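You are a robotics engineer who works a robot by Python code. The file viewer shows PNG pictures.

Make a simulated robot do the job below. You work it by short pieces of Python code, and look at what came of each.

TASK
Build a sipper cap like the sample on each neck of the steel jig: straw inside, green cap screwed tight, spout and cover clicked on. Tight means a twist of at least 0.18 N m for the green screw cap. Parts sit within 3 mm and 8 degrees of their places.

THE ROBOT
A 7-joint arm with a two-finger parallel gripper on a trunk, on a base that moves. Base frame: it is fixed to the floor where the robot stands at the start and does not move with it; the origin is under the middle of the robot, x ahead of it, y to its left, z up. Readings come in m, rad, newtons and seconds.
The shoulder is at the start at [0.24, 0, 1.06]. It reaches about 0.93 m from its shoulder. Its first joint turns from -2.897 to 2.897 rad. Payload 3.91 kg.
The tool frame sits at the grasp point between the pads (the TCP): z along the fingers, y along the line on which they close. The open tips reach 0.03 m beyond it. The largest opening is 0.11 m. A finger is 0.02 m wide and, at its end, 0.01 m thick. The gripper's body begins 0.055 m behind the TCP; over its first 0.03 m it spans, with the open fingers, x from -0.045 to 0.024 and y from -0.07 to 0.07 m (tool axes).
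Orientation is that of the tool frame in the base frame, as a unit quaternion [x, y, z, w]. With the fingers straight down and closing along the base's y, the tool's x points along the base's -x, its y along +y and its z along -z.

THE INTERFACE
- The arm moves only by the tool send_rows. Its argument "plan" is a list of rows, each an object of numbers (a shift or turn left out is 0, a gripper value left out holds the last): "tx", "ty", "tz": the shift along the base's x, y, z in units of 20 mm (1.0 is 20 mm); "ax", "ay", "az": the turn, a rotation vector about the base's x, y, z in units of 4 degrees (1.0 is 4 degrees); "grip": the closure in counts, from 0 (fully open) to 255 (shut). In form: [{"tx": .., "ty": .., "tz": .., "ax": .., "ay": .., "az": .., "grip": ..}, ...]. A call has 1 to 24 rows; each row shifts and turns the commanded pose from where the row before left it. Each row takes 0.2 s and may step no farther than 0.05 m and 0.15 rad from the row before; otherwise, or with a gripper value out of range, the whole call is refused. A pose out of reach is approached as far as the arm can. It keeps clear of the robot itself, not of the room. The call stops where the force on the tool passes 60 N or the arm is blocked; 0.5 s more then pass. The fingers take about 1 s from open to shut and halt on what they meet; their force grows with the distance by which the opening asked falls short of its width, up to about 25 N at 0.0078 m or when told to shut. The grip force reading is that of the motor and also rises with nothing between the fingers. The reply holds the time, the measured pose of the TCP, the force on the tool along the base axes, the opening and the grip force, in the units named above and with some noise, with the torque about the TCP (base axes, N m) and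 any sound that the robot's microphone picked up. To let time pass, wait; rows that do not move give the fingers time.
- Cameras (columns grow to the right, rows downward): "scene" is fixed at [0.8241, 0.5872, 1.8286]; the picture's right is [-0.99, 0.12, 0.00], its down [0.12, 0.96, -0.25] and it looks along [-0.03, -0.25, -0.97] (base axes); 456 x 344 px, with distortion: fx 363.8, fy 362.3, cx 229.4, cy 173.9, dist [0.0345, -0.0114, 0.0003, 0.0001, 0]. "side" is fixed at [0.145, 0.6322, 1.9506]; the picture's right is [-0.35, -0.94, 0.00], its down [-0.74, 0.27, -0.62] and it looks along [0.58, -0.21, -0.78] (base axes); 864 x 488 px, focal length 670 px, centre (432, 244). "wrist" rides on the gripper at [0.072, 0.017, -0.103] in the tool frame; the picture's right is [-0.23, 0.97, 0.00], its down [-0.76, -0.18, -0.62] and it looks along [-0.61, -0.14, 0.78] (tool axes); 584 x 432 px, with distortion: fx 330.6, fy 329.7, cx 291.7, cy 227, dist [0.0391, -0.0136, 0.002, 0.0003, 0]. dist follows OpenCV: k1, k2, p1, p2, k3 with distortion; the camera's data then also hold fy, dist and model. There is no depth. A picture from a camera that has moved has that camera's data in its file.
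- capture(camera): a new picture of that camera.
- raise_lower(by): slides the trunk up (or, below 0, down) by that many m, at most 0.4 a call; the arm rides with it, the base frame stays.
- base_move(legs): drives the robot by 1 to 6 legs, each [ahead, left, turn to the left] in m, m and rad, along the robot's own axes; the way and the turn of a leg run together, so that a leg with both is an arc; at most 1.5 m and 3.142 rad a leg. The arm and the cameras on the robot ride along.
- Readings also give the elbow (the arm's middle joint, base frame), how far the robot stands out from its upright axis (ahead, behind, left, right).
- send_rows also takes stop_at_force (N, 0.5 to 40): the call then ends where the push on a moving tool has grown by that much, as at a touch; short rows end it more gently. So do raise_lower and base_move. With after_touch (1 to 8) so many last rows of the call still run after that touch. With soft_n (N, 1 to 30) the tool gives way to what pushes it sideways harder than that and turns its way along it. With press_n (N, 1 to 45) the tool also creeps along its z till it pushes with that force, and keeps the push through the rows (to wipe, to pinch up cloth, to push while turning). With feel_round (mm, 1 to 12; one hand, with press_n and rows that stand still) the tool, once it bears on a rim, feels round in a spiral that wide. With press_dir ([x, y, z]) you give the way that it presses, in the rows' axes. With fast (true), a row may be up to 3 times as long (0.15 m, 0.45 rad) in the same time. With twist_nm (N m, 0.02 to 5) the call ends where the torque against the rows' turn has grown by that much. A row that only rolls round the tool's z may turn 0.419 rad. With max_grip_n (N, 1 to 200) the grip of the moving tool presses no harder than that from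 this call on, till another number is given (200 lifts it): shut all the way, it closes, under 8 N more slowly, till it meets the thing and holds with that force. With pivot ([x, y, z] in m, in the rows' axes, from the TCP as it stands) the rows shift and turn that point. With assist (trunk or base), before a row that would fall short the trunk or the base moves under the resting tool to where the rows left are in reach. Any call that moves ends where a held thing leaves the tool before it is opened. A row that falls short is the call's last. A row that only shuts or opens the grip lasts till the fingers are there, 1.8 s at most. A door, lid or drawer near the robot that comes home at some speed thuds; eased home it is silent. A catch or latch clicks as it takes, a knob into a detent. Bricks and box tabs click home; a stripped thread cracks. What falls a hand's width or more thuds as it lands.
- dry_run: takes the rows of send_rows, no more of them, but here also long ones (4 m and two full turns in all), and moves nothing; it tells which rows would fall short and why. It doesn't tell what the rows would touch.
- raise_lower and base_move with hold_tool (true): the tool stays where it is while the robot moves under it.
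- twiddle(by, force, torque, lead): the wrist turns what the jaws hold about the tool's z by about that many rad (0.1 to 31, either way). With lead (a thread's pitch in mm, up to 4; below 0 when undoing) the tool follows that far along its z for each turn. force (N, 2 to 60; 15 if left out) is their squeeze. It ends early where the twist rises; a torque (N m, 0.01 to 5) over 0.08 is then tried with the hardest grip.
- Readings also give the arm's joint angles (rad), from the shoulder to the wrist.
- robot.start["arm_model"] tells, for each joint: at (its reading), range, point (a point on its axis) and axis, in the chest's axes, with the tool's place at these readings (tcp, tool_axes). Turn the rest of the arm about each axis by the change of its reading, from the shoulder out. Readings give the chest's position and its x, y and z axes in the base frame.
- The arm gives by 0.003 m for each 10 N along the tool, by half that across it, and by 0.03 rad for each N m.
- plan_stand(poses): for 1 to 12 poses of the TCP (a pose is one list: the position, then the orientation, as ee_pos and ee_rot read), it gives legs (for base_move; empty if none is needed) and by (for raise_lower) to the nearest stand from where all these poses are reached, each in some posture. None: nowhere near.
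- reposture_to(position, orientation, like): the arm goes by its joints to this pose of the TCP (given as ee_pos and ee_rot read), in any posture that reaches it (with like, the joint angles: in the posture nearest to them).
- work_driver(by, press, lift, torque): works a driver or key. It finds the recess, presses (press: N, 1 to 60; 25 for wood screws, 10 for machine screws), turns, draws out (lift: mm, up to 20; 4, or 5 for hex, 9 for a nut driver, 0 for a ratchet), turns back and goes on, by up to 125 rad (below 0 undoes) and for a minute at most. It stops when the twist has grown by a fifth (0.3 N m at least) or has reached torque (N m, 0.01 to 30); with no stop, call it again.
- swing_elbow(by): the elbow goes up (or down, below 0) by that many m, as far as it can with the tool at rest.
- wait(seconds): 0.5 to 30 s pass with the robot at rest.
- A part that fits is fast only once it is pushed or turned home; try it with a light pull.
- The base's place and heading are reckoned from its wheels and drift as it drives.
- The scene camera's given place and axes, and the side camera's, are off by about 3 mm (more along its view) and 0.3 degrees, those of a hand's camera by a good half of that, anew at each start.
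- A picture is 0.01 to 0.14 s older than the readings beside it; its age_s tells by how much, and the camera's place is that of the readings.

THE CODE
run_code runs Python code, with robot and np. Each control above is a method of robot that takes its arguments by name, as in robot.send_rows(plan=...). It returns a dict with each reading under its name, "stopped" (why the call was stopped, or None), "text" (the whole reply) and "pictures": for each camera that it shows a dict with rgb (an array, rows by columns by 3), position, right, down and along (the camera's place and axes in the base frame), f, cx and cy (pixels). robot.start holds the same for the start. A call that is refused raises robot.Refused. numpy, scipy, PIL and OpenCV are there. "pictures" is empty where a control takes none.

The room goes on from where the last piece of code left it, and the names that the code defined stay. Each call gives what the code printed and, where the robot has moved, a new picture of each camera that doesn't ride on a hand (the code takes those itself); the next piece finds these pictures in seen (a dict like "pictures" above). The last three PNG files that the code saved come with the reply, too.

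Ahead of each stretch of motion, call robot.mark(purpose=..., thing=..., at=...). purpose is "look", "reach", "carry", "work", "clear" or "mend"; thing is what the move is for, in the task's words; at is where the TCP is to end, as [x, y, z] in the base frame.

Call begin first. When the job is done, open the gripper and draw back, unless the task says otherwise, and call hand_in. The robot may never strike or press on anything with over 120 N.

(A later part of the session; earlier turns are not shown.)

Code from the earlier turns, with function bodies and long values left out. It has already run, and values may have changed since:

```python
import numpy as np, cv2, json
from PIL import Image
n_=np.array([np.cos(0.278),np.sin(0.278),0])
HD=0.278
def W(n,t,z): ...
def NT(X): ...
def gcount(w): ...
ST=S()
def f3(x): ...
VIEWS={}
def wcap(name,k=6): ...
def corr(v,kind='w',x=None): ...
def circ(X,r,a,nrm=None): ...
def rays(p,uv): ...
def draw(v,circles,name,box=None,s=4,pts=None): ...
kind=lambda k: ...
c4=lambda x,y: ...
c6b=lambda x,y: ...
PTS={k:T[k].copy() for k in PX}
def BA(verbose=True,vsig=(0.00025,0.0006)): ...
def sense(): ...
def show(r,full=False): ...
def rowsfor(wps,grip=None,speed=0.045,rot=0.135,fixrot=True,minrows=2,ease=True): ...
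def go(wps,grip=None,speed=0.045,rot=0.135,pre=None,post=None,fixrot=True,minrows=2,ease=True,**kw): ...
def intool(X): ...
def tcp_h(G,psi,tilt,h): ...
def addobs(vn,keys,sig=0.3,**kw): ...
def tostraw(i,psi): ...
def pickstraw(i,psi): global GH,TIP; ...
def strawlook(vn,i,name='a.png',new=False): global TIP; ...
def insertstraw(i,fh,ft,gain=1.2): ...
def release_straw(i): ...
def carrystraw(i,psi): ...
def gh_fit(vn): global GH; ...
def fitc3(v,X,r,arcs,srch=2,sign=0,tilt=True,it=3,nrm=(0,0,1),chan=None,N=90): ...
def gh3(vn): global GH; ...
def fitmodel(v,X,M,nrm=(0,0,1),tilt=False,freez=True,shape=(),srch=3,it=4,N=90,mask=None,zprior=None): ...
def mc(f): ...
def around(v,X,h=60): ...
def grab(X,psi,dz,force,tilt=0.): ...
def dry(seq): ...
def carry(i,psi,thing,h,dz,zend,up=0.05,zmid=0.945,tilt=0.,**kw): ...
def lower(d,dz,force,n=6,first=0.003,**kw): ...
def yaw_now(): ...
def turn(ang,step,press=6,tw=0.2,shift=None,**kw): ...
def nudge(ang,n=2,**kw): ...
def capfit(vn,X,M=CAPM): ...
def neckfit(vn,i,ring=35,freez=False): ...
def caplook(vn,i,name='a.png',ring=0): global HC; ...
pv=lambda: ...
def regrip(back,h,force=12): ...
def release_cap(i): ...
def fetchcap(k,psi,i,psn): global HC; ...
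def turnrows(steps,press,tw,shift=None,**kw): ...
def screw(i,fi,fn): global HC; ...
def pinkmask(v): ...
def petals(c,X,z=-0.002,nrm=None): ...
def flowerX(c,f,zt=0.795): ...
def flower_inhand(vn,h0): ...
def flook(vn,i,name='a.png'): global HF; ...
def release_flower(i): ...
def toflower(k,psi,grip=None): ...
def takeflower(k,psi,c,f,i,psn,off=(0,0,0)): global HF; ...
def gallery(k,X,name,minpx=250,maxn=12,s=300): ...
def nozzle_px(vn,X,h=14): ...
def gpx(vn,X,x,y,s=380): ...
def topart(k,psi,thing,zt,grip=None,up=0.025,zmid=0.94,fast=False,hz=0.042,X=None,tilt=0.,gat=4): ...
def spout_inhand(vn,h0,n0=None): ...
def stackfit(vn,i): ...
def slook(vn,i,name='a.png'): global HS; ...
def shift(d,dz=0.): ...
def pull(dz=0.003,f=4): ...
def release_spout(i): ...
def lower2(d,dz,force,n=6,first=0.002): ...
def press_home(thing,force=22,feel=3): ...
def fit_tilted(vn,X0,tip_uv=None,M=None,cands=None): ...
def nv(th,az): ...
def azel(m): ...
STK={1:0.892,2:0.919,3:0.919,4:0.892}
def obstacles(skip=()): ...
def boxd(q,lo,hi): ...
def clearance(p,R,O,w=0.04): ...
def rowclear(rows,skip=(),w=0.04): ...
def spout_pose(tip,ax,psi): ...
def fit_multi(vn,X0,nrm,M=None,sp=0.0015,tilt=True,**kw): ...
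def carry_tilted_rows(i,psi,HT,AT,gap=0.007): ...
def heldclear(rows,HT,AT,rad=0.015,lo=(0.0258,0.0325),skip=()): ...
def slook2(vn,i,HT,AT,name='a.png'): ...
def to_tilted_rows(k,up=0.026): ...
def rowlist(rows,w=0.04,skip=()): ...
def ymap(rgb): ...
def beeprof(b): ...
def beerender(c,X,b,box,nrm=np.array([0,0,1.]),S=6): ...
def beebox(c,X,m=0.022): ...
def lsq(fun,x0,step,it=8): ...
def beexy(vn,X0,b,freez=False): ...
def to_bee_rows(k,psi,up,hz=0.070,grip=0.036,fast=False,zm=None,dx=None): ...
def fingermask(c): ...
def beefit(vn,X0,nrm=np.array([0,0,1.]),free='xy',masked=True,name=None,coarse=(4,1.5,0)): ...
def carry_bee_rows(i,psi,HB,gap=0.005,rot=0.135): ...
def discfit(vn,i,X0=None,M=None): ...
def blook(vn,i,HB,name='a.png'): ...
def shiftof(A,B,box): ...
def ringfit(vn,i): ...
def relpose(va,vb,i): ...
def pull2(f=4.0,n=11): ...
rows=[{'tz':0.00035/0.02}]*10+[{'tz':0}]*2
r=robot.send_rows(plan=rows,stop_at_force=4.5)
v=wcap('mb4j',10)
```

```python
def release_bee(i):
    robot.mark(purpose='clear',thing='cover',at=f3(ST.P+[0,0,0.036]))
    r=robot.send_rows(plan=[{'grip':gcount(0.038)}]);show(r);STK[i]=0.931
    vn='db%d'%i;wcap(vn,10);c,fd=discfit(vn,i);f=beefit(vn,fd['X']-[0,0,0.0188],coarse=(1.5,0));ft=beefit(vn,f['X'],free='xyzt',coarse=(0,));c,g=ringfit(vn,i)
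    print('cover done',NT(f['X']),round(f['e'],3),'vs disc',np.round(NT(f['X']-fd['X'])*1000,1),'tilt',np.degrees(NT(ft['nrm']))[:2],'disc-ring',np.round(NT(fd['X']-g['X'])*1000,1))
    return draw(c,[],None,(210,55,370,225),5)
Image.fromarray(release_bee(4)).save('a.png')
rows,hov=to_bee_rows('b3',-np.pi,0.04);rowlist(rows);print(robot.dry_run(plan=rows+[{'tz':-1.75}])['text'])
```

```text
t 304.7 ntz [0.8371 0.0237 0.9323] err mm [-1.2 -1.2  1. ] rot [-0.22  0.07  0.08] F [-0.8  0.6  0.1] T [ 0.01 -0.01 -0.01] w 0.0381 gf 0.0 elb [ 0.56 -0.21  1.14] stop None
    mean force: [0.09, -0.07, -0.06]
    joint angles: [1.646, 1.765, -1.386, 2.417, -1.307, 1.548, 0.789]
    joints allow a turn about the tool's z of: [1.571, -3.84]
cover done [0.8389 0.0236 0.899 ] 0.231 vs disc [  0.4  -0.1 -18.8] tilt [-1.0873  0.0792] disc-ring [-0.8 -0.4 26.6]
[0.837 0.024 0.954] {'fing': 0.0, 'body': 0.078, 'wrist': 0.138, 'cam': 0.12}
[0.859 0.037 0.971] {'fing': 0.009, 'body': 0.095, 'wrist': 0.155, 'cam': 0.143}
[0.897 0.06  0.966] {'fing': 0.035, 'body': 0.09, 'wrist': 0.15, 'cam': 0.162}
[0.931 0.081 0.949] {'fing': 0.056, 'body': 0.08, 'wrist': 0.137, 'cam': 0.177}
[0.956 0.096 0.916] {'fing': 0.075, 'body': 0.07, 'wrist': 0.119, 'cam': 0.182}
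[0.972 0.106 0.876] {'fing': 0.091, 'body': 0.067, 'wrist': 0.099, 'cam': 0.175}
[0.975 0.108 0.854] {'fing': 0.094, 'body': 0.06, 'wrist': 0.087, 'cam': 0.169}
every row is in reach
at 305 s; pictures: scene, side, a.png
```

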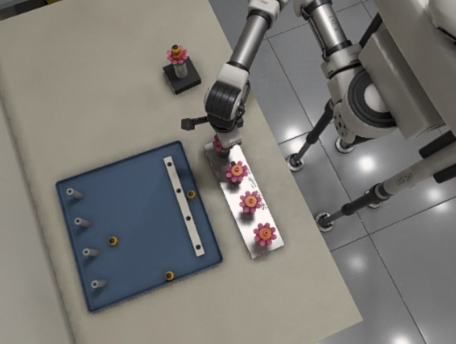

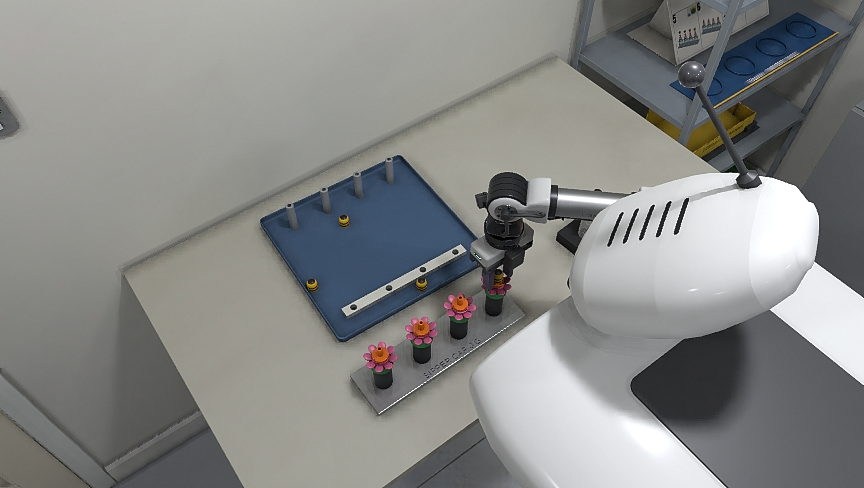

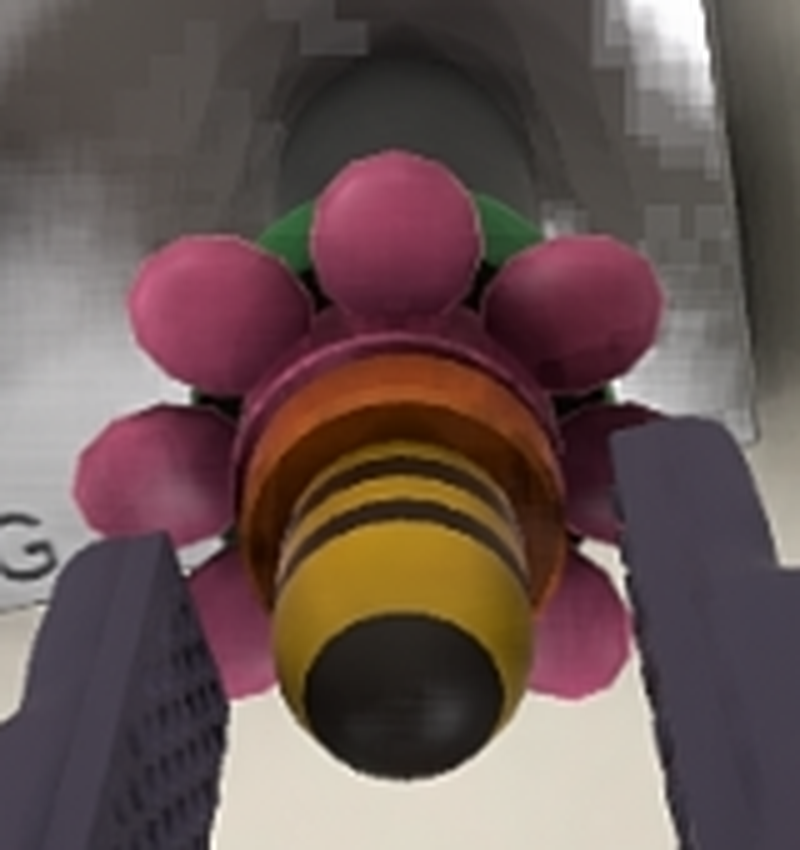

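```python
rows[0]['tz']+=0.45;rows[1]['tz']-=0.35;rows[2]['tz']-=0.1
robot.mark(purpose='reach',thing='cover',at=f3(hov-[0,0,0.035]))
r=robot.send_rows(plan=rows);ST.p=hov;ST.psi=-np.pi;ST.tilt=0.;show(r)
v=wcap('hb3',10);f=beefit('hb3',PTS['b3'],name='a.png');print(NT(f['X']),f['e'])
assert f['e']<0.4 and np.linalg.norm(f['X']-PTS['b3'])<0.004
Xb=f['X'].copy();G=Xb+[0,0,0.0355]
r=go([(G,-np.pi,0.)],speed=0.014,post=[{'tz':0}])
v=wcap('gb3a',10);f=beefit('gb3a',Xb,name='a.png');print(NT(f['X']),f['e'],'in tool',intool(f['X']))
draw(corr(v),[],'b.png',(180,60,400,260),4);
```

```text
t 306.6 ntz [0.9751 0.1101 0.855 ] err mm [0.2 1.9 0.5] rot [-0.03 -0.24 -0.15] F [-0.2  0.2  0.3] T [0.01 0.01 0.  ] w 0.0381 gf 0.2 elb [ 0.74 -0.16  1.12] stop None
    joint angles: [1.124, 1.74, -1.674, 2.08, -1.475, 1.398, 0.944]
    joints allow a turn about the tool's z of: [2.094, -3.84]
[0.9761 0.1079 0.7845] 0.25881117582321167
t 307.7 ntz [0.9751 0.1081 0.8208] err mm [-1.   0.2  0.8] rot [-0.02 -0.2  -0.01] F [ 1.3 -0.8 -0.3] T [0.04 0.03 0.  ] w 0.0381 gf 0.1 elb [ 0.74 -0.16  1.1 ] stop None
    joint angles: [1.115, 1.684, -1.74, 2.072, -1.555, 1.367, 0.949]
    joints allow a turn about the tool's z of: [2.094, -3.84]
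[0.9747 0.1079 0.7845] 0.2914569079875946 in tool [-0.0006  0.0002  0.0363]
at 308 s; pictures: scene, side, a.png, b.png
```

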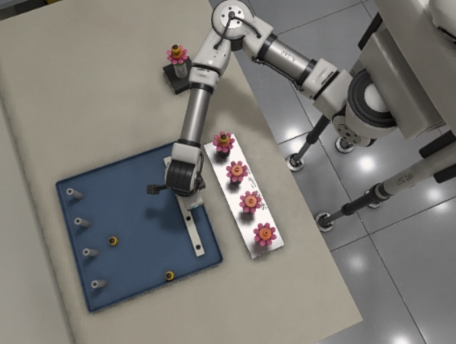

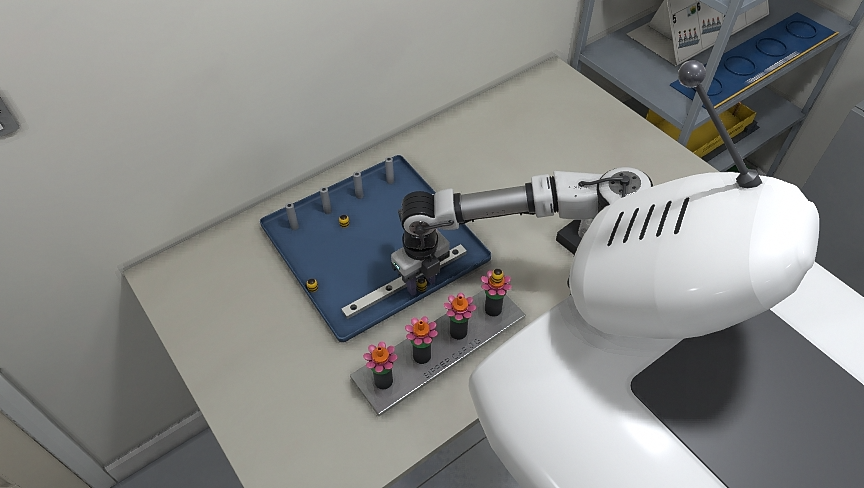

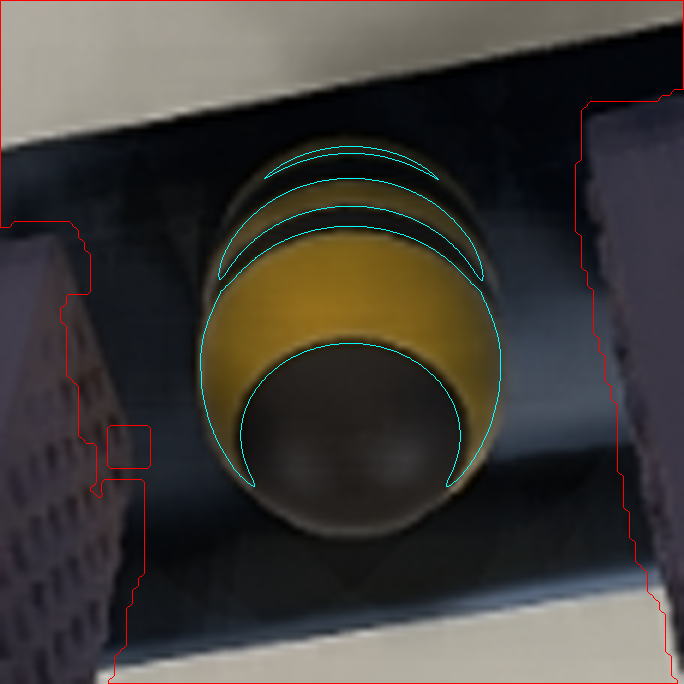

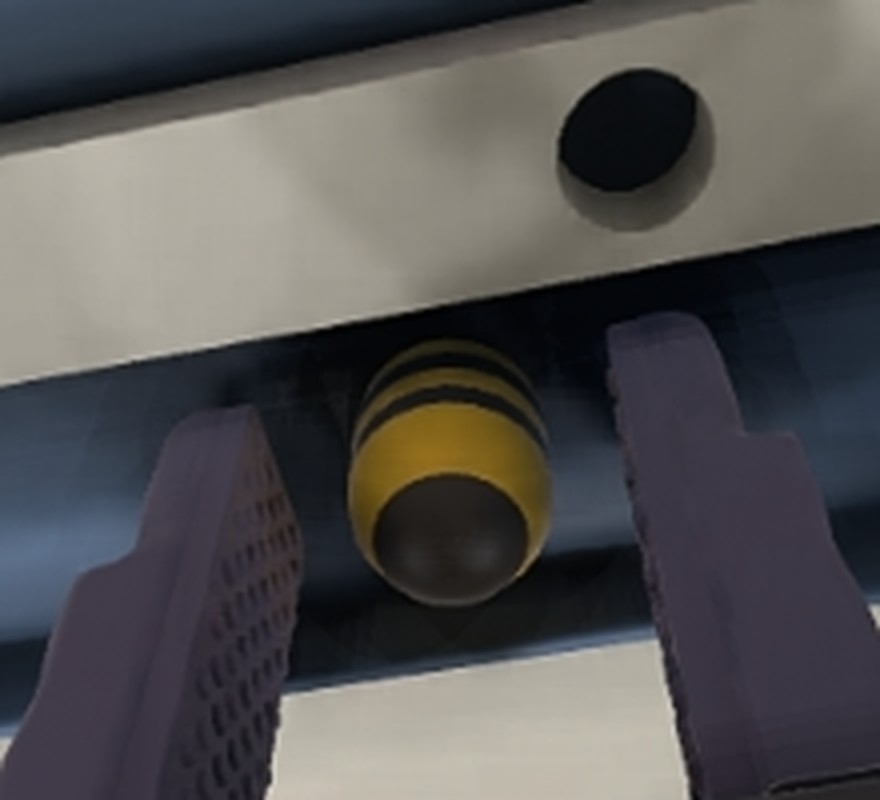

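```python
r=robot.send_rows(plan=[{'grip':255}],max_grip_n=22);show(r)
v=wcap('gb3',10);f=beefit('gb3',f['X']);HB=intool(f['X']);print(NT(f['X']),f['e'],'in tool',HB)
assert 0.019<r['gripper_width']<0.022
rows,hov=carry_bee_rows(3,-np.pi,HB);print(rowclear(rows,skip=(3,),w=0.021));t_=robot.dry_run(plan=rows)['text'];print(t_);assert 'every row' in t_
robot.mark(purpose='carry',thing='cover',at=f3(hov-[0,0,0.023]))
r=robot.send_rows(plan=rows);ST.p=hov;ST.psi=-np.pi;show(r)
f,fd,d=blook('cb3',3,HB)
```

```text
t 308.7 ntz [0.9751 0.1081 0.8207] err mm [-1.   0.2  0.7] rot [-0.02 -0.2  -0.01] F [ 0.2 -0.4 -0.4] T [-0.02  0.02  0.04] w 0.0208 gf 19.3 elb [ 0.74 -0.16  1.1 ] stop None
    mean force: [0.18, 0.24, 0.2]
    joint angles: [1.114, 1.684, -1.74, 2.072, -1.555, 1.367, 0.949]
    joints allow a turn about the tool's z of: [2.094, -3.84]
[0.9746 0.1084 0.7845] 0.3670288026332855 in tool [-0.0006 -0.0003  0.0362]
{'fing': 0.046, 'body': 0.058, 'wrist': 0.09, 'cam': 0.137}
every row is in reach
Traceback (most recent call last):
  File "code151", line 6, in <module>
    r=robot.send_rows(plan=rows);ST.p=hov;ST.psi=-np.pi;show(r)
                                                        ~~~~^^^
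  File "code19", line 13, in show
    print('t',r['t'],'ntz',NT(ST.P),'err mm',np.round(NT(ST.P-ST.p)*1000,1),'rot',np.round(np.degrees(NT(e)),2),'F',np.round(NT(r['wrist_force']),1),'T',np.round(NT(r['ft_torque']),2),'w',r['gripper_width'],'gf',r['grip_force'],'elb',np.round(NT(r['elbow']),2),'stop',r['stopped'])
                           ~~^^^^^^
  File "code11", line 4, in NT
    def NT(X): X=np.asarray(X); return np.array([X@n_,X@t_,X[2]])
                                                      ~^~~
numpy._core._exceptions._UFuncNoLoopError: ufunc 'matmul' did not contain a loop with signature matching types (dtype('float64'), dtype('<U21')) -> None
at 311 s; pictures: scene, side
```

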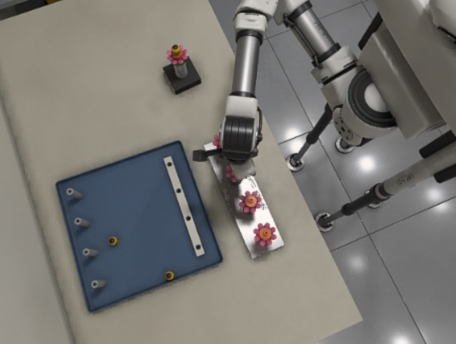

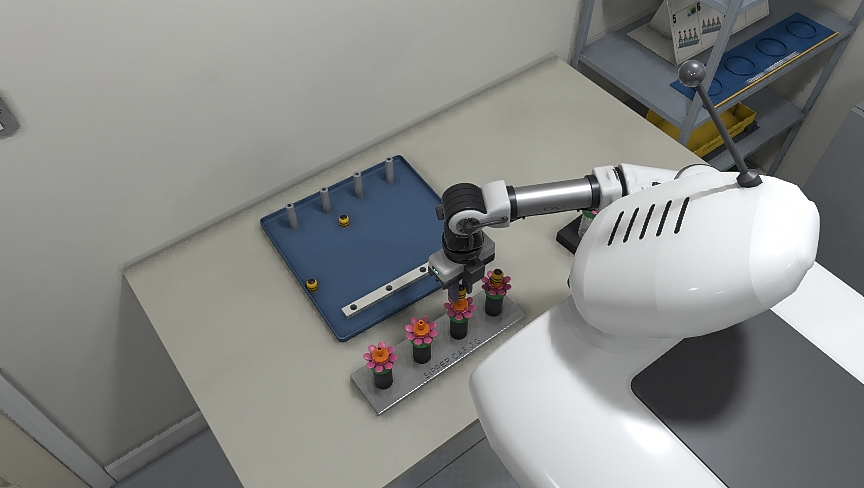

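```python
print(n_,HD);t_=np.cross([0,0,1.],n_);print(t_,NT(W(0.8,0.1,0.9)),NT(PTS['neck3']))
show(r);f,fd,d=blook('cb3',3,HB)
```

```text
[0.9616 0.2744 0.    ] 0.278
[-0.2744  0.9616  0.    ] [0.8 0.1 0.9] [0.8383 0.1146 0.8749]
t 311.0 ntz [0.8405 0.1143 0.9578] err mm [ 1.6 -0.  -1.3] rot [ 0.17  0.27 -0.06] F [ 0.9 -0.2 -0.5] T [0.01 0.02 0.03] w 0.0208 gf 19.4 elb [ 0.64 -0.18  1.17] stop None
    joint angles: [1.414, 1.854, -1.312, 2.452, -1.189, 1.511, 1.068]
    joints allow a turn about the tool's z of: [0.698, -4.189]
in tool [-0.0004 -0.      0.0362] 0.283 disc [0.8385 0.1145 0.9178] 0.21 85 neck [0.8385 0.1149 0.8749] 0.17 [39, 0, 0, 14] cover - nozzle [ 1.5 -0.   3.8] by HB [1.3 0.2 3.8]
at 311 s; pictures: a.png
```

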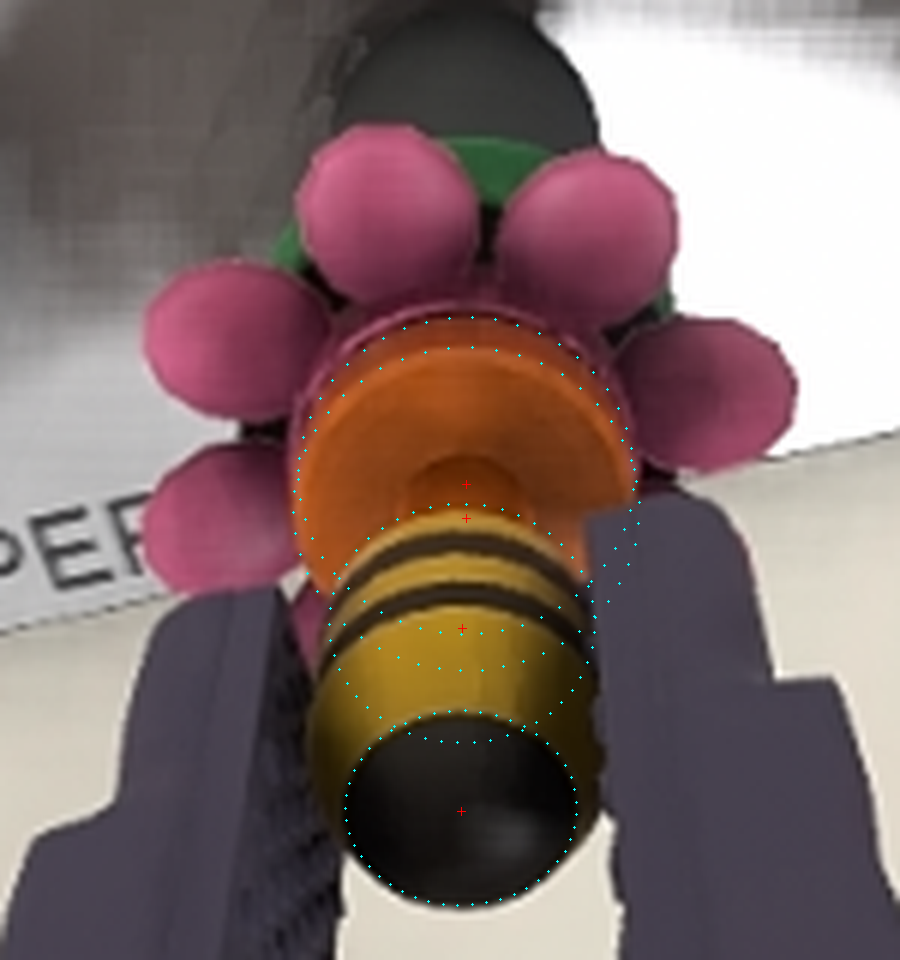

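```python
dd=d+W(0.0004,-0.0002,0)-W(0,0,0);print(NT(dd))
robot.mark(purpose='work',thing='cover',at=f3(ST.P+dd-[0,0,0.0188]))
r=lower2(dd*0.7,-dd[2]+0.0188+0.0022,10,n=9)
f,fd,d=blook('sb3',3,HB)
```

```text
[-0.0011 -0.0002 -0.0038]
t 313.3 ntz [0.8385 0.1145 0.9363] err mm [-1.3  0.2  3.2] rot [ 0.29  0.16 -0.05] F [0.3 2.5 2.5] T [ 0.01 -0.07 -0.02] w 0.0208 gf 19.6 elb [ 0.64 -0.19  1.16] stop None
    joint angles: [1.414, 1.831, -1.381, 2.478, -1.257, 1.475, 1.079]
    joints allow a turn about the tool's z of: [1.047, -4.189]
    heard: snap
in tool [-0.0004 -0.0001  0.0362] 0.277 disc [0.8375 0.1155 0.9178] 0.22 67 neck [0.8377 0.1156 0.8749] 0.09 [43, 4, 0, 16] cover - nozzle [  0.5  -0.8 -17.8] by HB [  0.3  -0.6 -17.8]
at 313 s; pictures: scene, side, a.png
```

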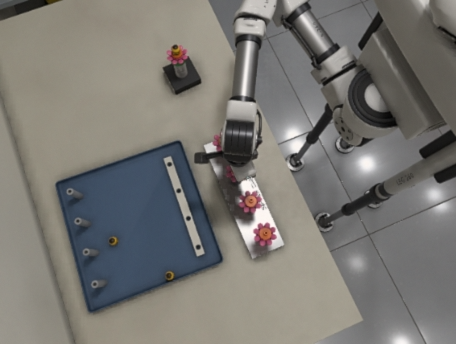

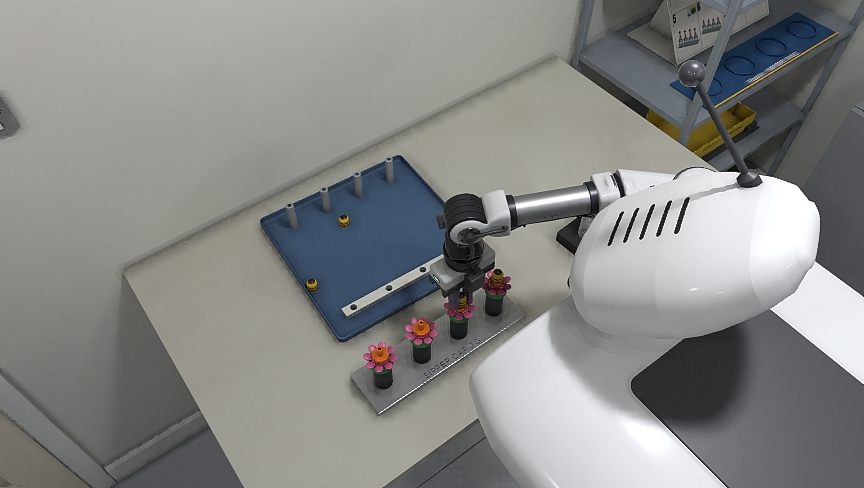

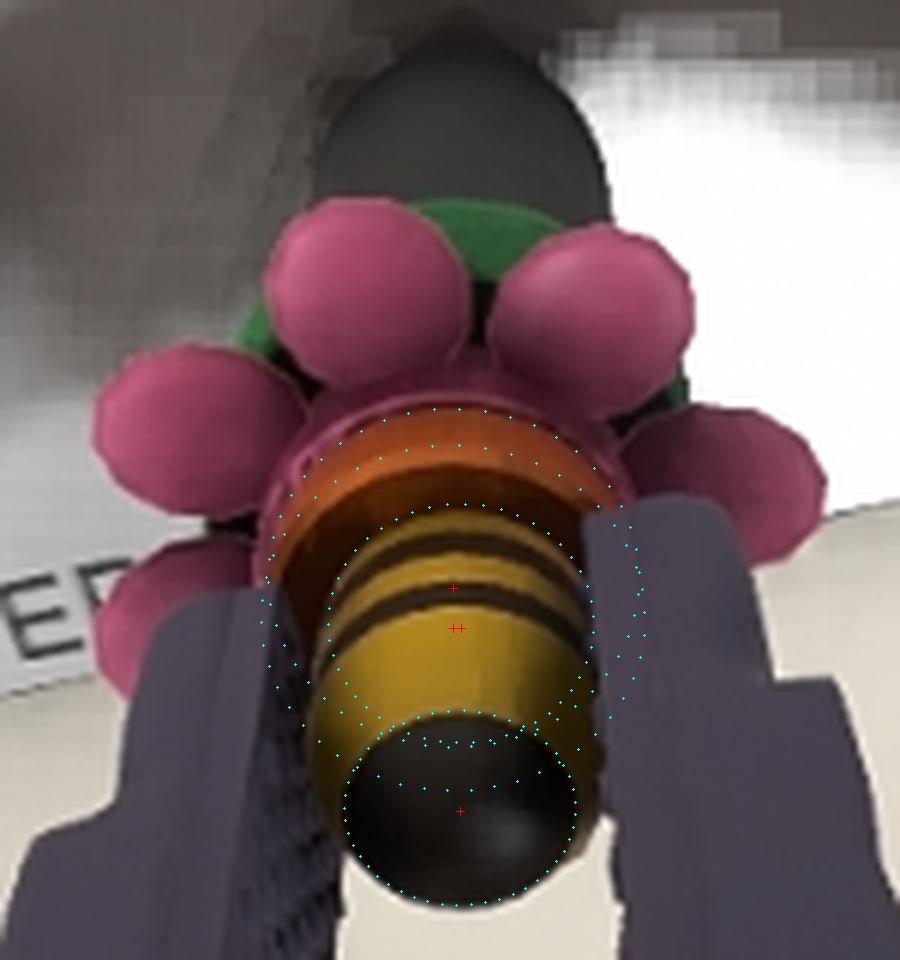

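```python
def pull3(i,vn0,vn):
    F0=max(0.,ST.r['wrist_force'][2]);z0=ST.P[2];pre=F0*0.0003
    robot.mark(purpose='work',thing='cover',at=f3(ST.P+[0,0,0.002]))
    rows=[{'tz':(0.0002+pre/2)/0.02,'grip':255}]*2+[{'tz':0.0004/0.02}]*9+[{'tz':0}]*2
    r=robot.send_rows(plan=rows,stop_at_force=4.0,max_grip_n=2);ST.p=ST.P.copy();show(r)
    v=wcap(vn,10);print('hand vs flower',relpose(vn0,vn,i))
    for nm,box in dict(ring=(275,119,305,128),disc=(275,130,305,141),cover=(275,146,305,184)).items(): print(nm,shiftof(VIEWS[vn0]['rgb'],v['rgb'],box))
    draw(corr(v),[],'a.png',(215,60,365,220),6);return r
r=pull3(3,'sb3','pb3')
```

```text
t 316.0 ntz [0.8388 0.1135 0.9367] err mm [ 0.3 -0.9  0.4] rot [0.13 0.12 0.07] F [0.1 2.5 0.6] T [ 0.07 -0.03 -0.01] w 0.0217 gf 2.8 elb [ 0.64 -0.19  1.16] stop None
    mean force: [-0.34, 2.19, -0.37]
    joint angles: [1.415, 1.834, -1.374, 2.478, -1.251, 1.478, 1.077]
    joints allow a turn about the tool's z of: [1.047, -4.189]
    heard: pop
hand vs flower (array([-0.04, -0.18,  1.45]), np.float64(0.04))
ring [-0.32 -1.31]
disc [0.98 0.4 ]
cover [-0.05  0.1 ]
at 316 s; pictures: scene, side, a.png
```

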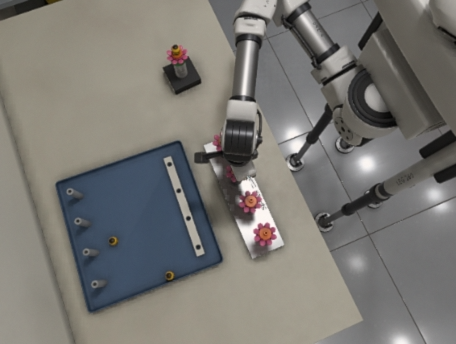

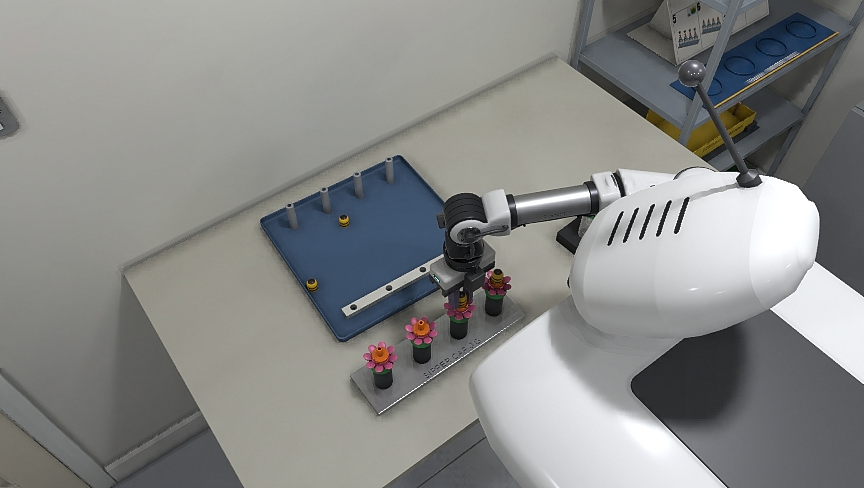

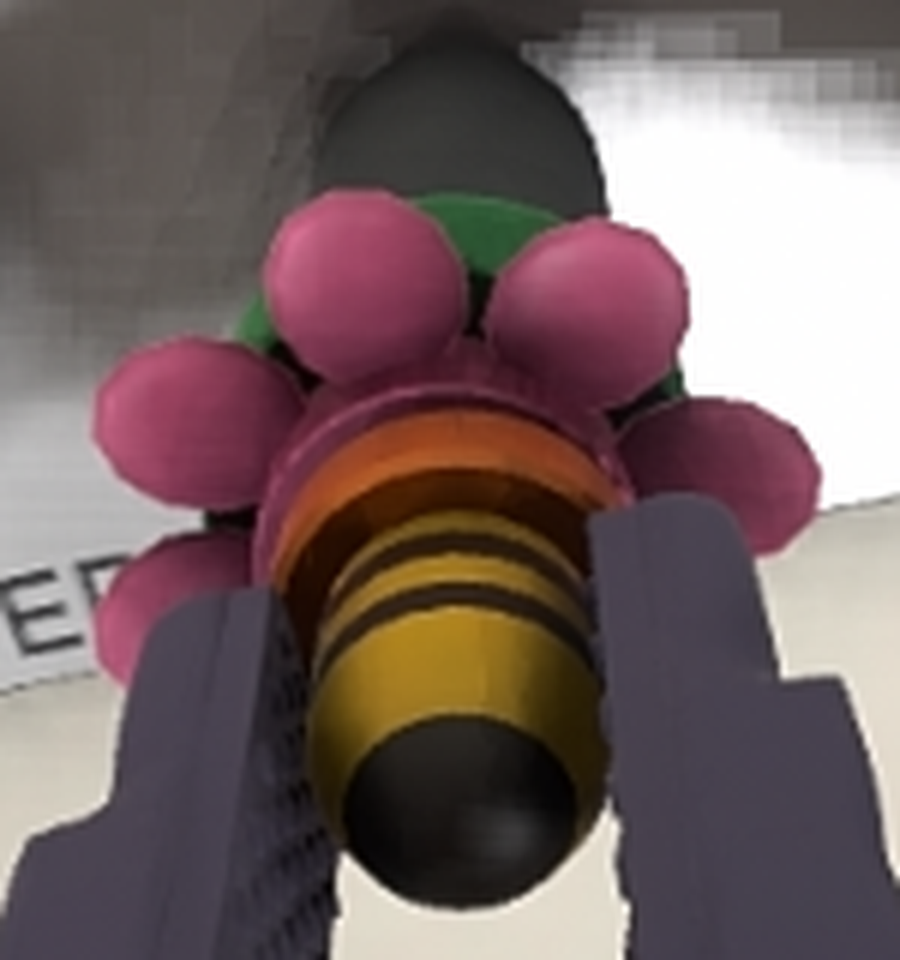

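```python
robot.mark(purpose='mend',thing='spout',at=f3(ST.P-[0,0,0.007]))
dl=(W(0,0.0006,0)-W(0,0,0))/0.02
r=robot.send_rows(plan=[{'tx':float(dl[0]),'ty':float(dl[1]),'tz':0}]+[{'tz':0}]*8,press_n=14,max_grip_n=2);show(r)
v=wcap('mb3',10);print(relpose('sb3','mb3',3))
draw(corr(v),[],'a.png',(215,60,365,220),6);
```

```text
t 318.0 ntz [0.8392 0.1148 0.9309] err mm [ 0.7  0.4 -5.4] rot [ 0.11 -0.04  0.06] F [-0.1  2.5 13.9] T [0.03 0.   0.01] w 0.0218 gf 3.4 elb [ 0.64 -0.19  1.16] stop None
    mean force: [-0.13, 1.91, 10.21]
    joint angles: [1.408, 1.831, -1.396, 2.484, -1.274, 1.468, 1.084]
    joints allow a turn about the tool's z of: [1.047, -4.189]
    heard: snap
(array([ 0.04,  0.61, -4.96]), np.float64(0.01))
at 318 s; pictures: scene, side, a.png
```

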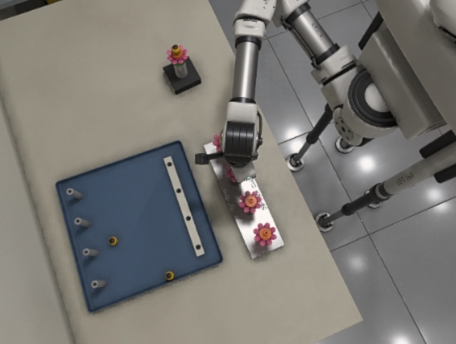

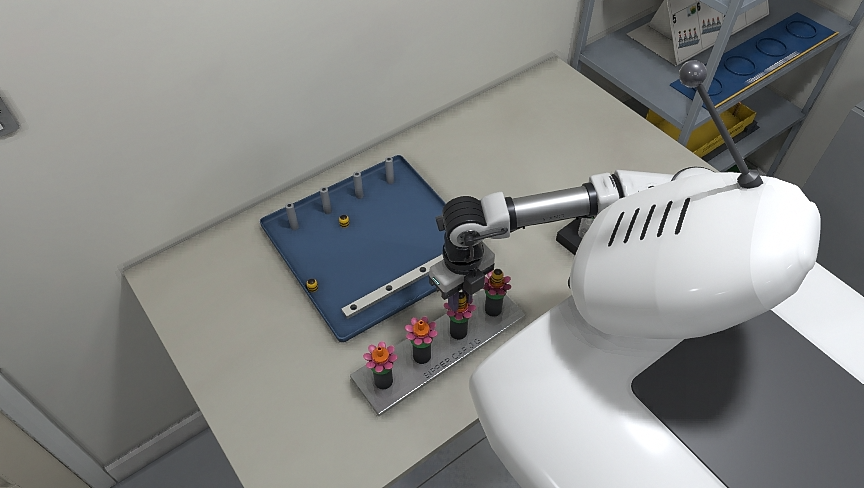

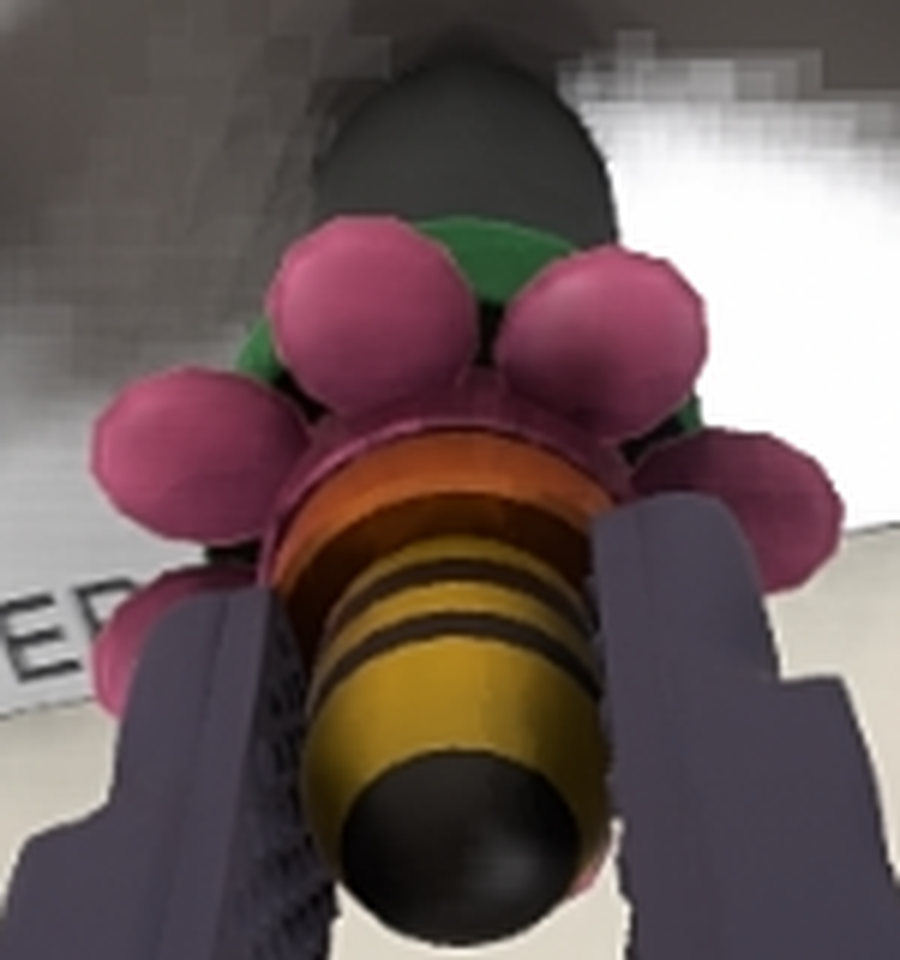

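```python
def pull4(i,vn0,vn,extra=0.004):
    F0=max(0.,ST.r['wrist_force'][2]);pre=F0*0.0003
    robot.mark(purpose='work',thing='cover',at=f3(ST.P+[0,0,0.002]))
    rows=[{'tz':pre/2/0.02}]*2+[{'tz':extra/6/0.02}]*6+[{'tz':0}]*2
    r=robot.send_rows(plan=rows,max_grip_n=2);ST.p=ST.P.copy();show(r)
    v=wcap(vn,10);print('hand vs flower',relpose(vn0,vn,i))
    for nm,box in dict(ring=(275,123,305,131),disc=(275,134,305,145),cover=(275,150,305,188)).items(): print(nm,shiftof(VIEWS[vn0]['rgb'],v['rgb'],box))
    draw(corr(v),[],'a.png',(215,60,365,220),6);return r
r=pull4(3,'mb3','pb3b')
```

```text
t 320.1 ntz [0.8387 0.1136 0.9332] err mm [-0.5 -1.3  2.4] rot [0.2  0.15 0.  ] F [0.6 1.  0. ] T [ 0.06 -0.01  0.  ] w 0.0217 gf 2.6 elb [ 0.64 -0.19  1.16] stop None
    mean force: [0.02, 2.02, -0.63]
    joint angles: [1.414, 1.834, -1.384, 2.482, -1.26, 1.473, 1.08]
    joints allow a turn about the tool's z of: [1.047, -4.189]
    heard: pop
hand vs flower (array([-0.54, -0.69,  3.13]), np.float64(-0.0))
ring [3.45 2.43]
disc [-0.14 -1.83]
cover [ 0.01 -2.04]
at 320 s; pictures: scene, side, a.png
```

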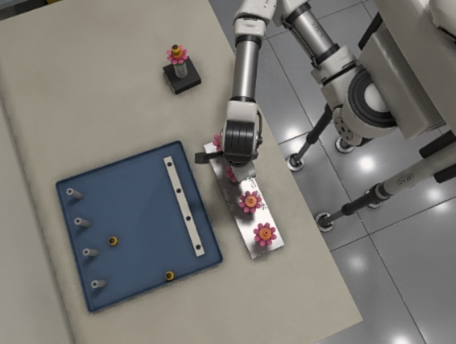

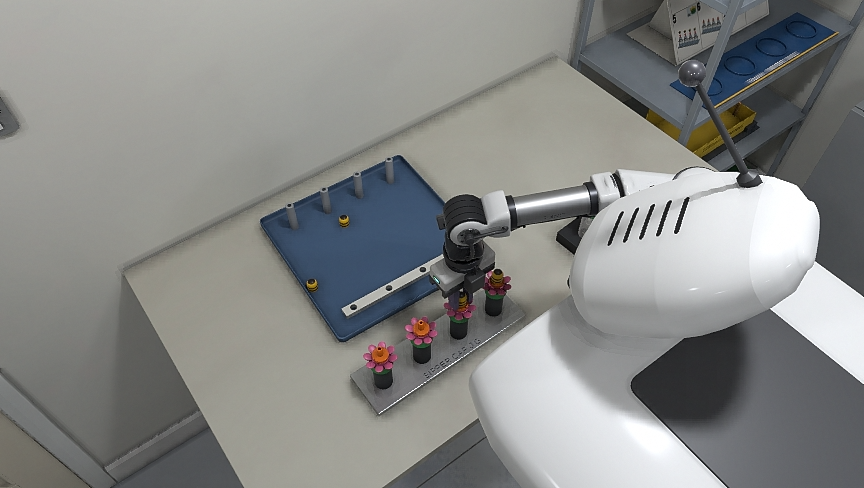

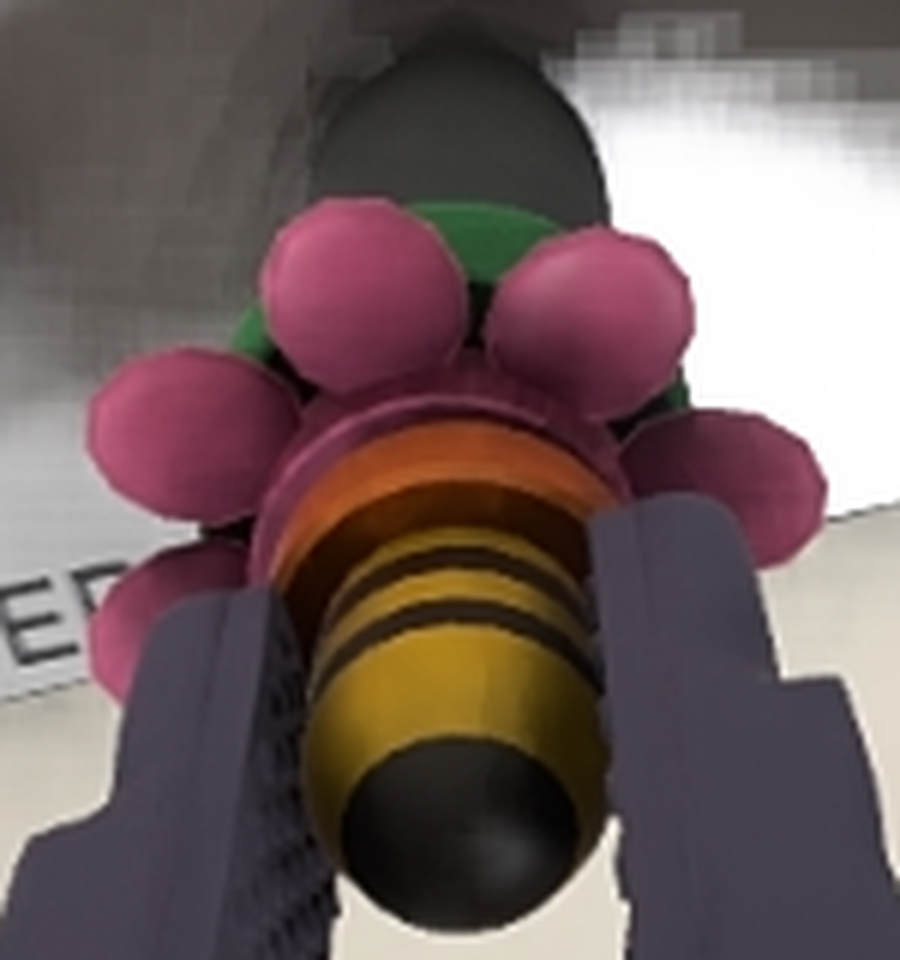

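```python
robot.mark(purpose='mend',thing='spout',at=f3(ST.P+[0,0,0.016]))
dl=(W(0,0.0007,0)-W(0,0,0))/0.02
rows=[{'grip':255},{'tz':0.003/0.02},{'tz':0.006/0.02},{'tz':0.005/0.02,'tx':float(dl[0]),'ty':float(dl[1])},{'tz':0.002/0.02}]
r=robot.send_rows(plan=rows,max_grip_n=12);ST.p=ST.P+[0,0,0.016]+dl*0.02;show(r)
v=wcap('mb3b',10)
c,g0=ringfit('mb3',3);c,h0=discfit('mb3',3);print('latched disc-ring',np.round(NT(h0['X']-g0['X'])*1000,2),g0['inl'],h0['inl'])
c,g0=ringfit('sb3',3);c,h0=discfit('sb3',3);print('latched disc-ring',np.round(NT(h0['X']-g0['X'])*1000,2),g0['inl'],h0['inl'])
c,g0=ringfit('cb3',3);c,h0=discfit('cb3',3);print('free standing disc-ring',np.round(NT(h0['X']-g0['X'])*1000,2),g0['inl'],h0['inl'])
c,g=ringfit('mb3b',3);c,h=discfit('mb3b',3,ST.P+ST.Ra.apply([-0.0008,0,0.0146]));print(NT(g['X']),g['inl'],NT(h['X']),h['inl'],'disc-ring',np.round(NT(h['X']-g['X'])*1000,2))
draw(c,mc(g)+mc(h)[::2],'a.png',(215,50,365,220),6);
```

```text
t 321.4 ntz [0.8365 0.1138 0.9497] err mm [-2.2 -0.5  0.5] rot [-0.07  0.19  0.03] F [-0.5 -0.5  0.8] T [ 0.03 -0.01  0.02] w 0.021 gf 11.2 elb [ 0.64 -0.18  1.17] stop None
    joint angles: [1.415, 1.852, -1.335, 2.468, -1.211, 1.497, 1.073]
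    joints allow a turn about the tool's z of: [0.698, -4.189]
latched disc-ring [-0.12 -0.31 26.6 ] 44 63
latched disc-ring [-0.1  -0.25 26.6 ] 48 67
free standing disc-ring [-0.17 -0.32 26.6 ] 57 85
[0.8367 0.1145 0.8912] 60 [0.836  0.1139 0.9351] 45 disc-ring [-0.69 -0.57 43.93]
at 321 s; pictures: scene, side, a.png
```

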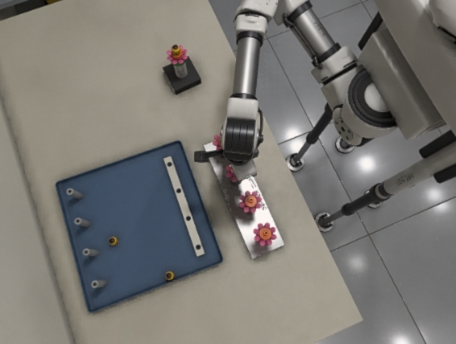

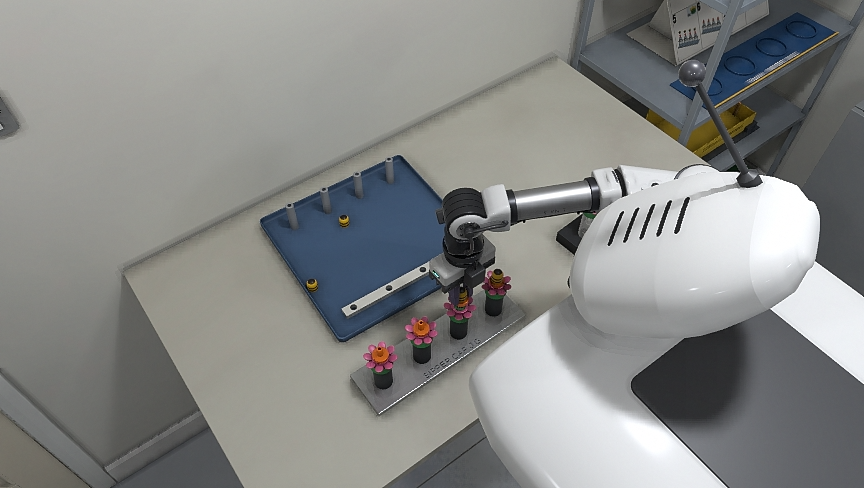

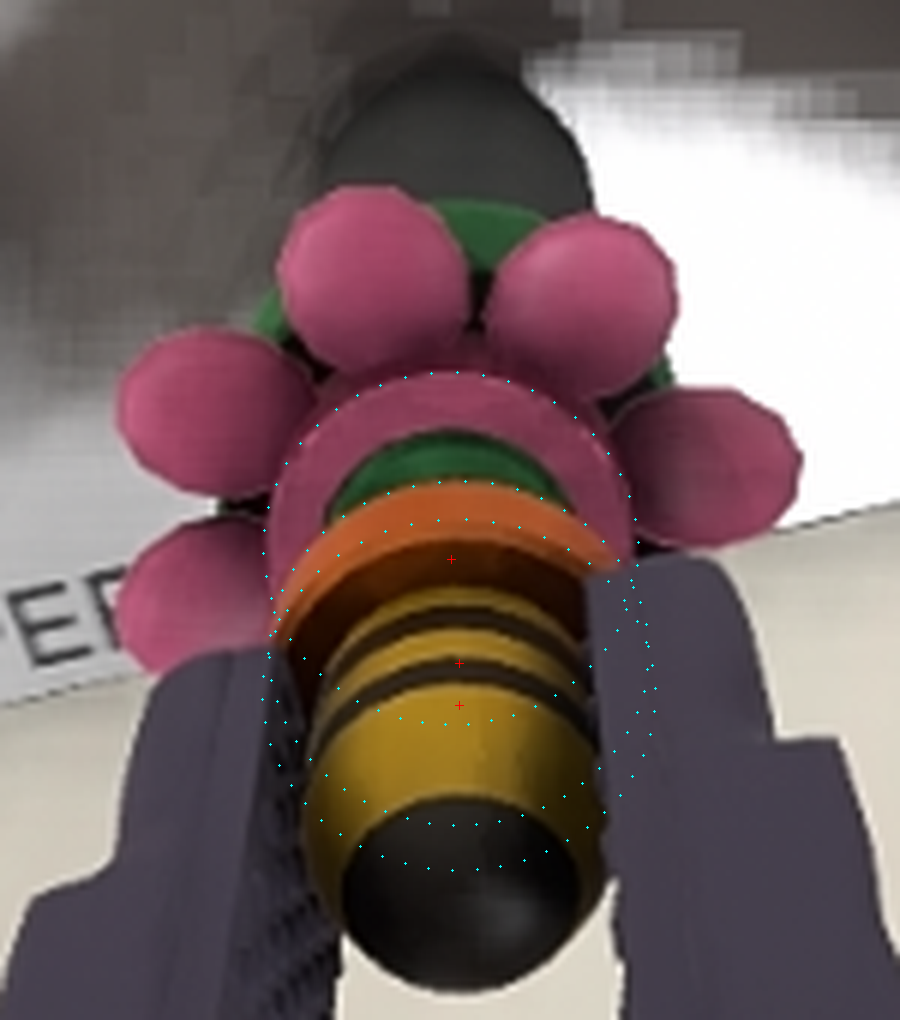

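```python
robot.mark(purpose='mend',thing='spout',at=f3(ST.P-[0,0,0.019]))
r=lower2(W(0.0004,0.0003,0)-W(0,0,0),0.019,6,n=6)
v=wcap('mb3c',10);rp=relpose('pb3b','mb3c',3);print(rp)
c,g=ringfit('mb3c',3);c,h=discfit('mb3c',3);print('disc-ring',np.round(NT(h['X']-g['X'])*1000,2))
if rp[0][2]<0.2:
    r=robot.send_rows(plan=[{'tz':0}]*7,press_n=12,max_grip_n=1);show(r)
    v=wcap('mb3d',10);print(relpose('mb3','mb3d',3))
draw(corr(v),[],'a.png',(215,60,365,220),6);
```

```text
t 323.2 ntz [0.8389 0.1151 0.9341] err mm [2.  1.1 3.4] rot [-0.17  0.29  0.02] F [ 0.4 -1.2  1.7] T [-0.04  0.    0.01] w 0.021 gf 11.1 elb [ 0.64 -0.18  1.16] stop None
    joint angles: [1.403, 1.84, -1.391, 2.48, -1.262, 1.471, 1.086]
    joints allow a turn about the tool's z of: [1.047, -4.189]
(array([ 0.5 ,  0.95, -1.21]), np.float64(0.05))
disc-ring [-0.08  0.12 26.6 ]
t 324.7 ntz [0.839  0.1159 0.9311] err mm [2.1 1.9 0.4] rot [-0.08  0.26  0.09] F [-1.5 -2.7 12.6] T [-0.    0.02 -0.01] w 0.0217 gf 2.3 elb [ 0.65 -0.19  1.16] stop None
    mean force: [-0.32, -2.41, 8.93]
    joint angles: [1.401, 1.838, -1.4, 2.482, -1.271, 1.468, 1.089]
    joints allow a turn about the tool's z of: [1.047, -4.189]
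    heard: snap
(array([-0.41,  0.08, -0.27]), np.float64(0.06))
at 325 s; pictures: scene, side, a.png
```

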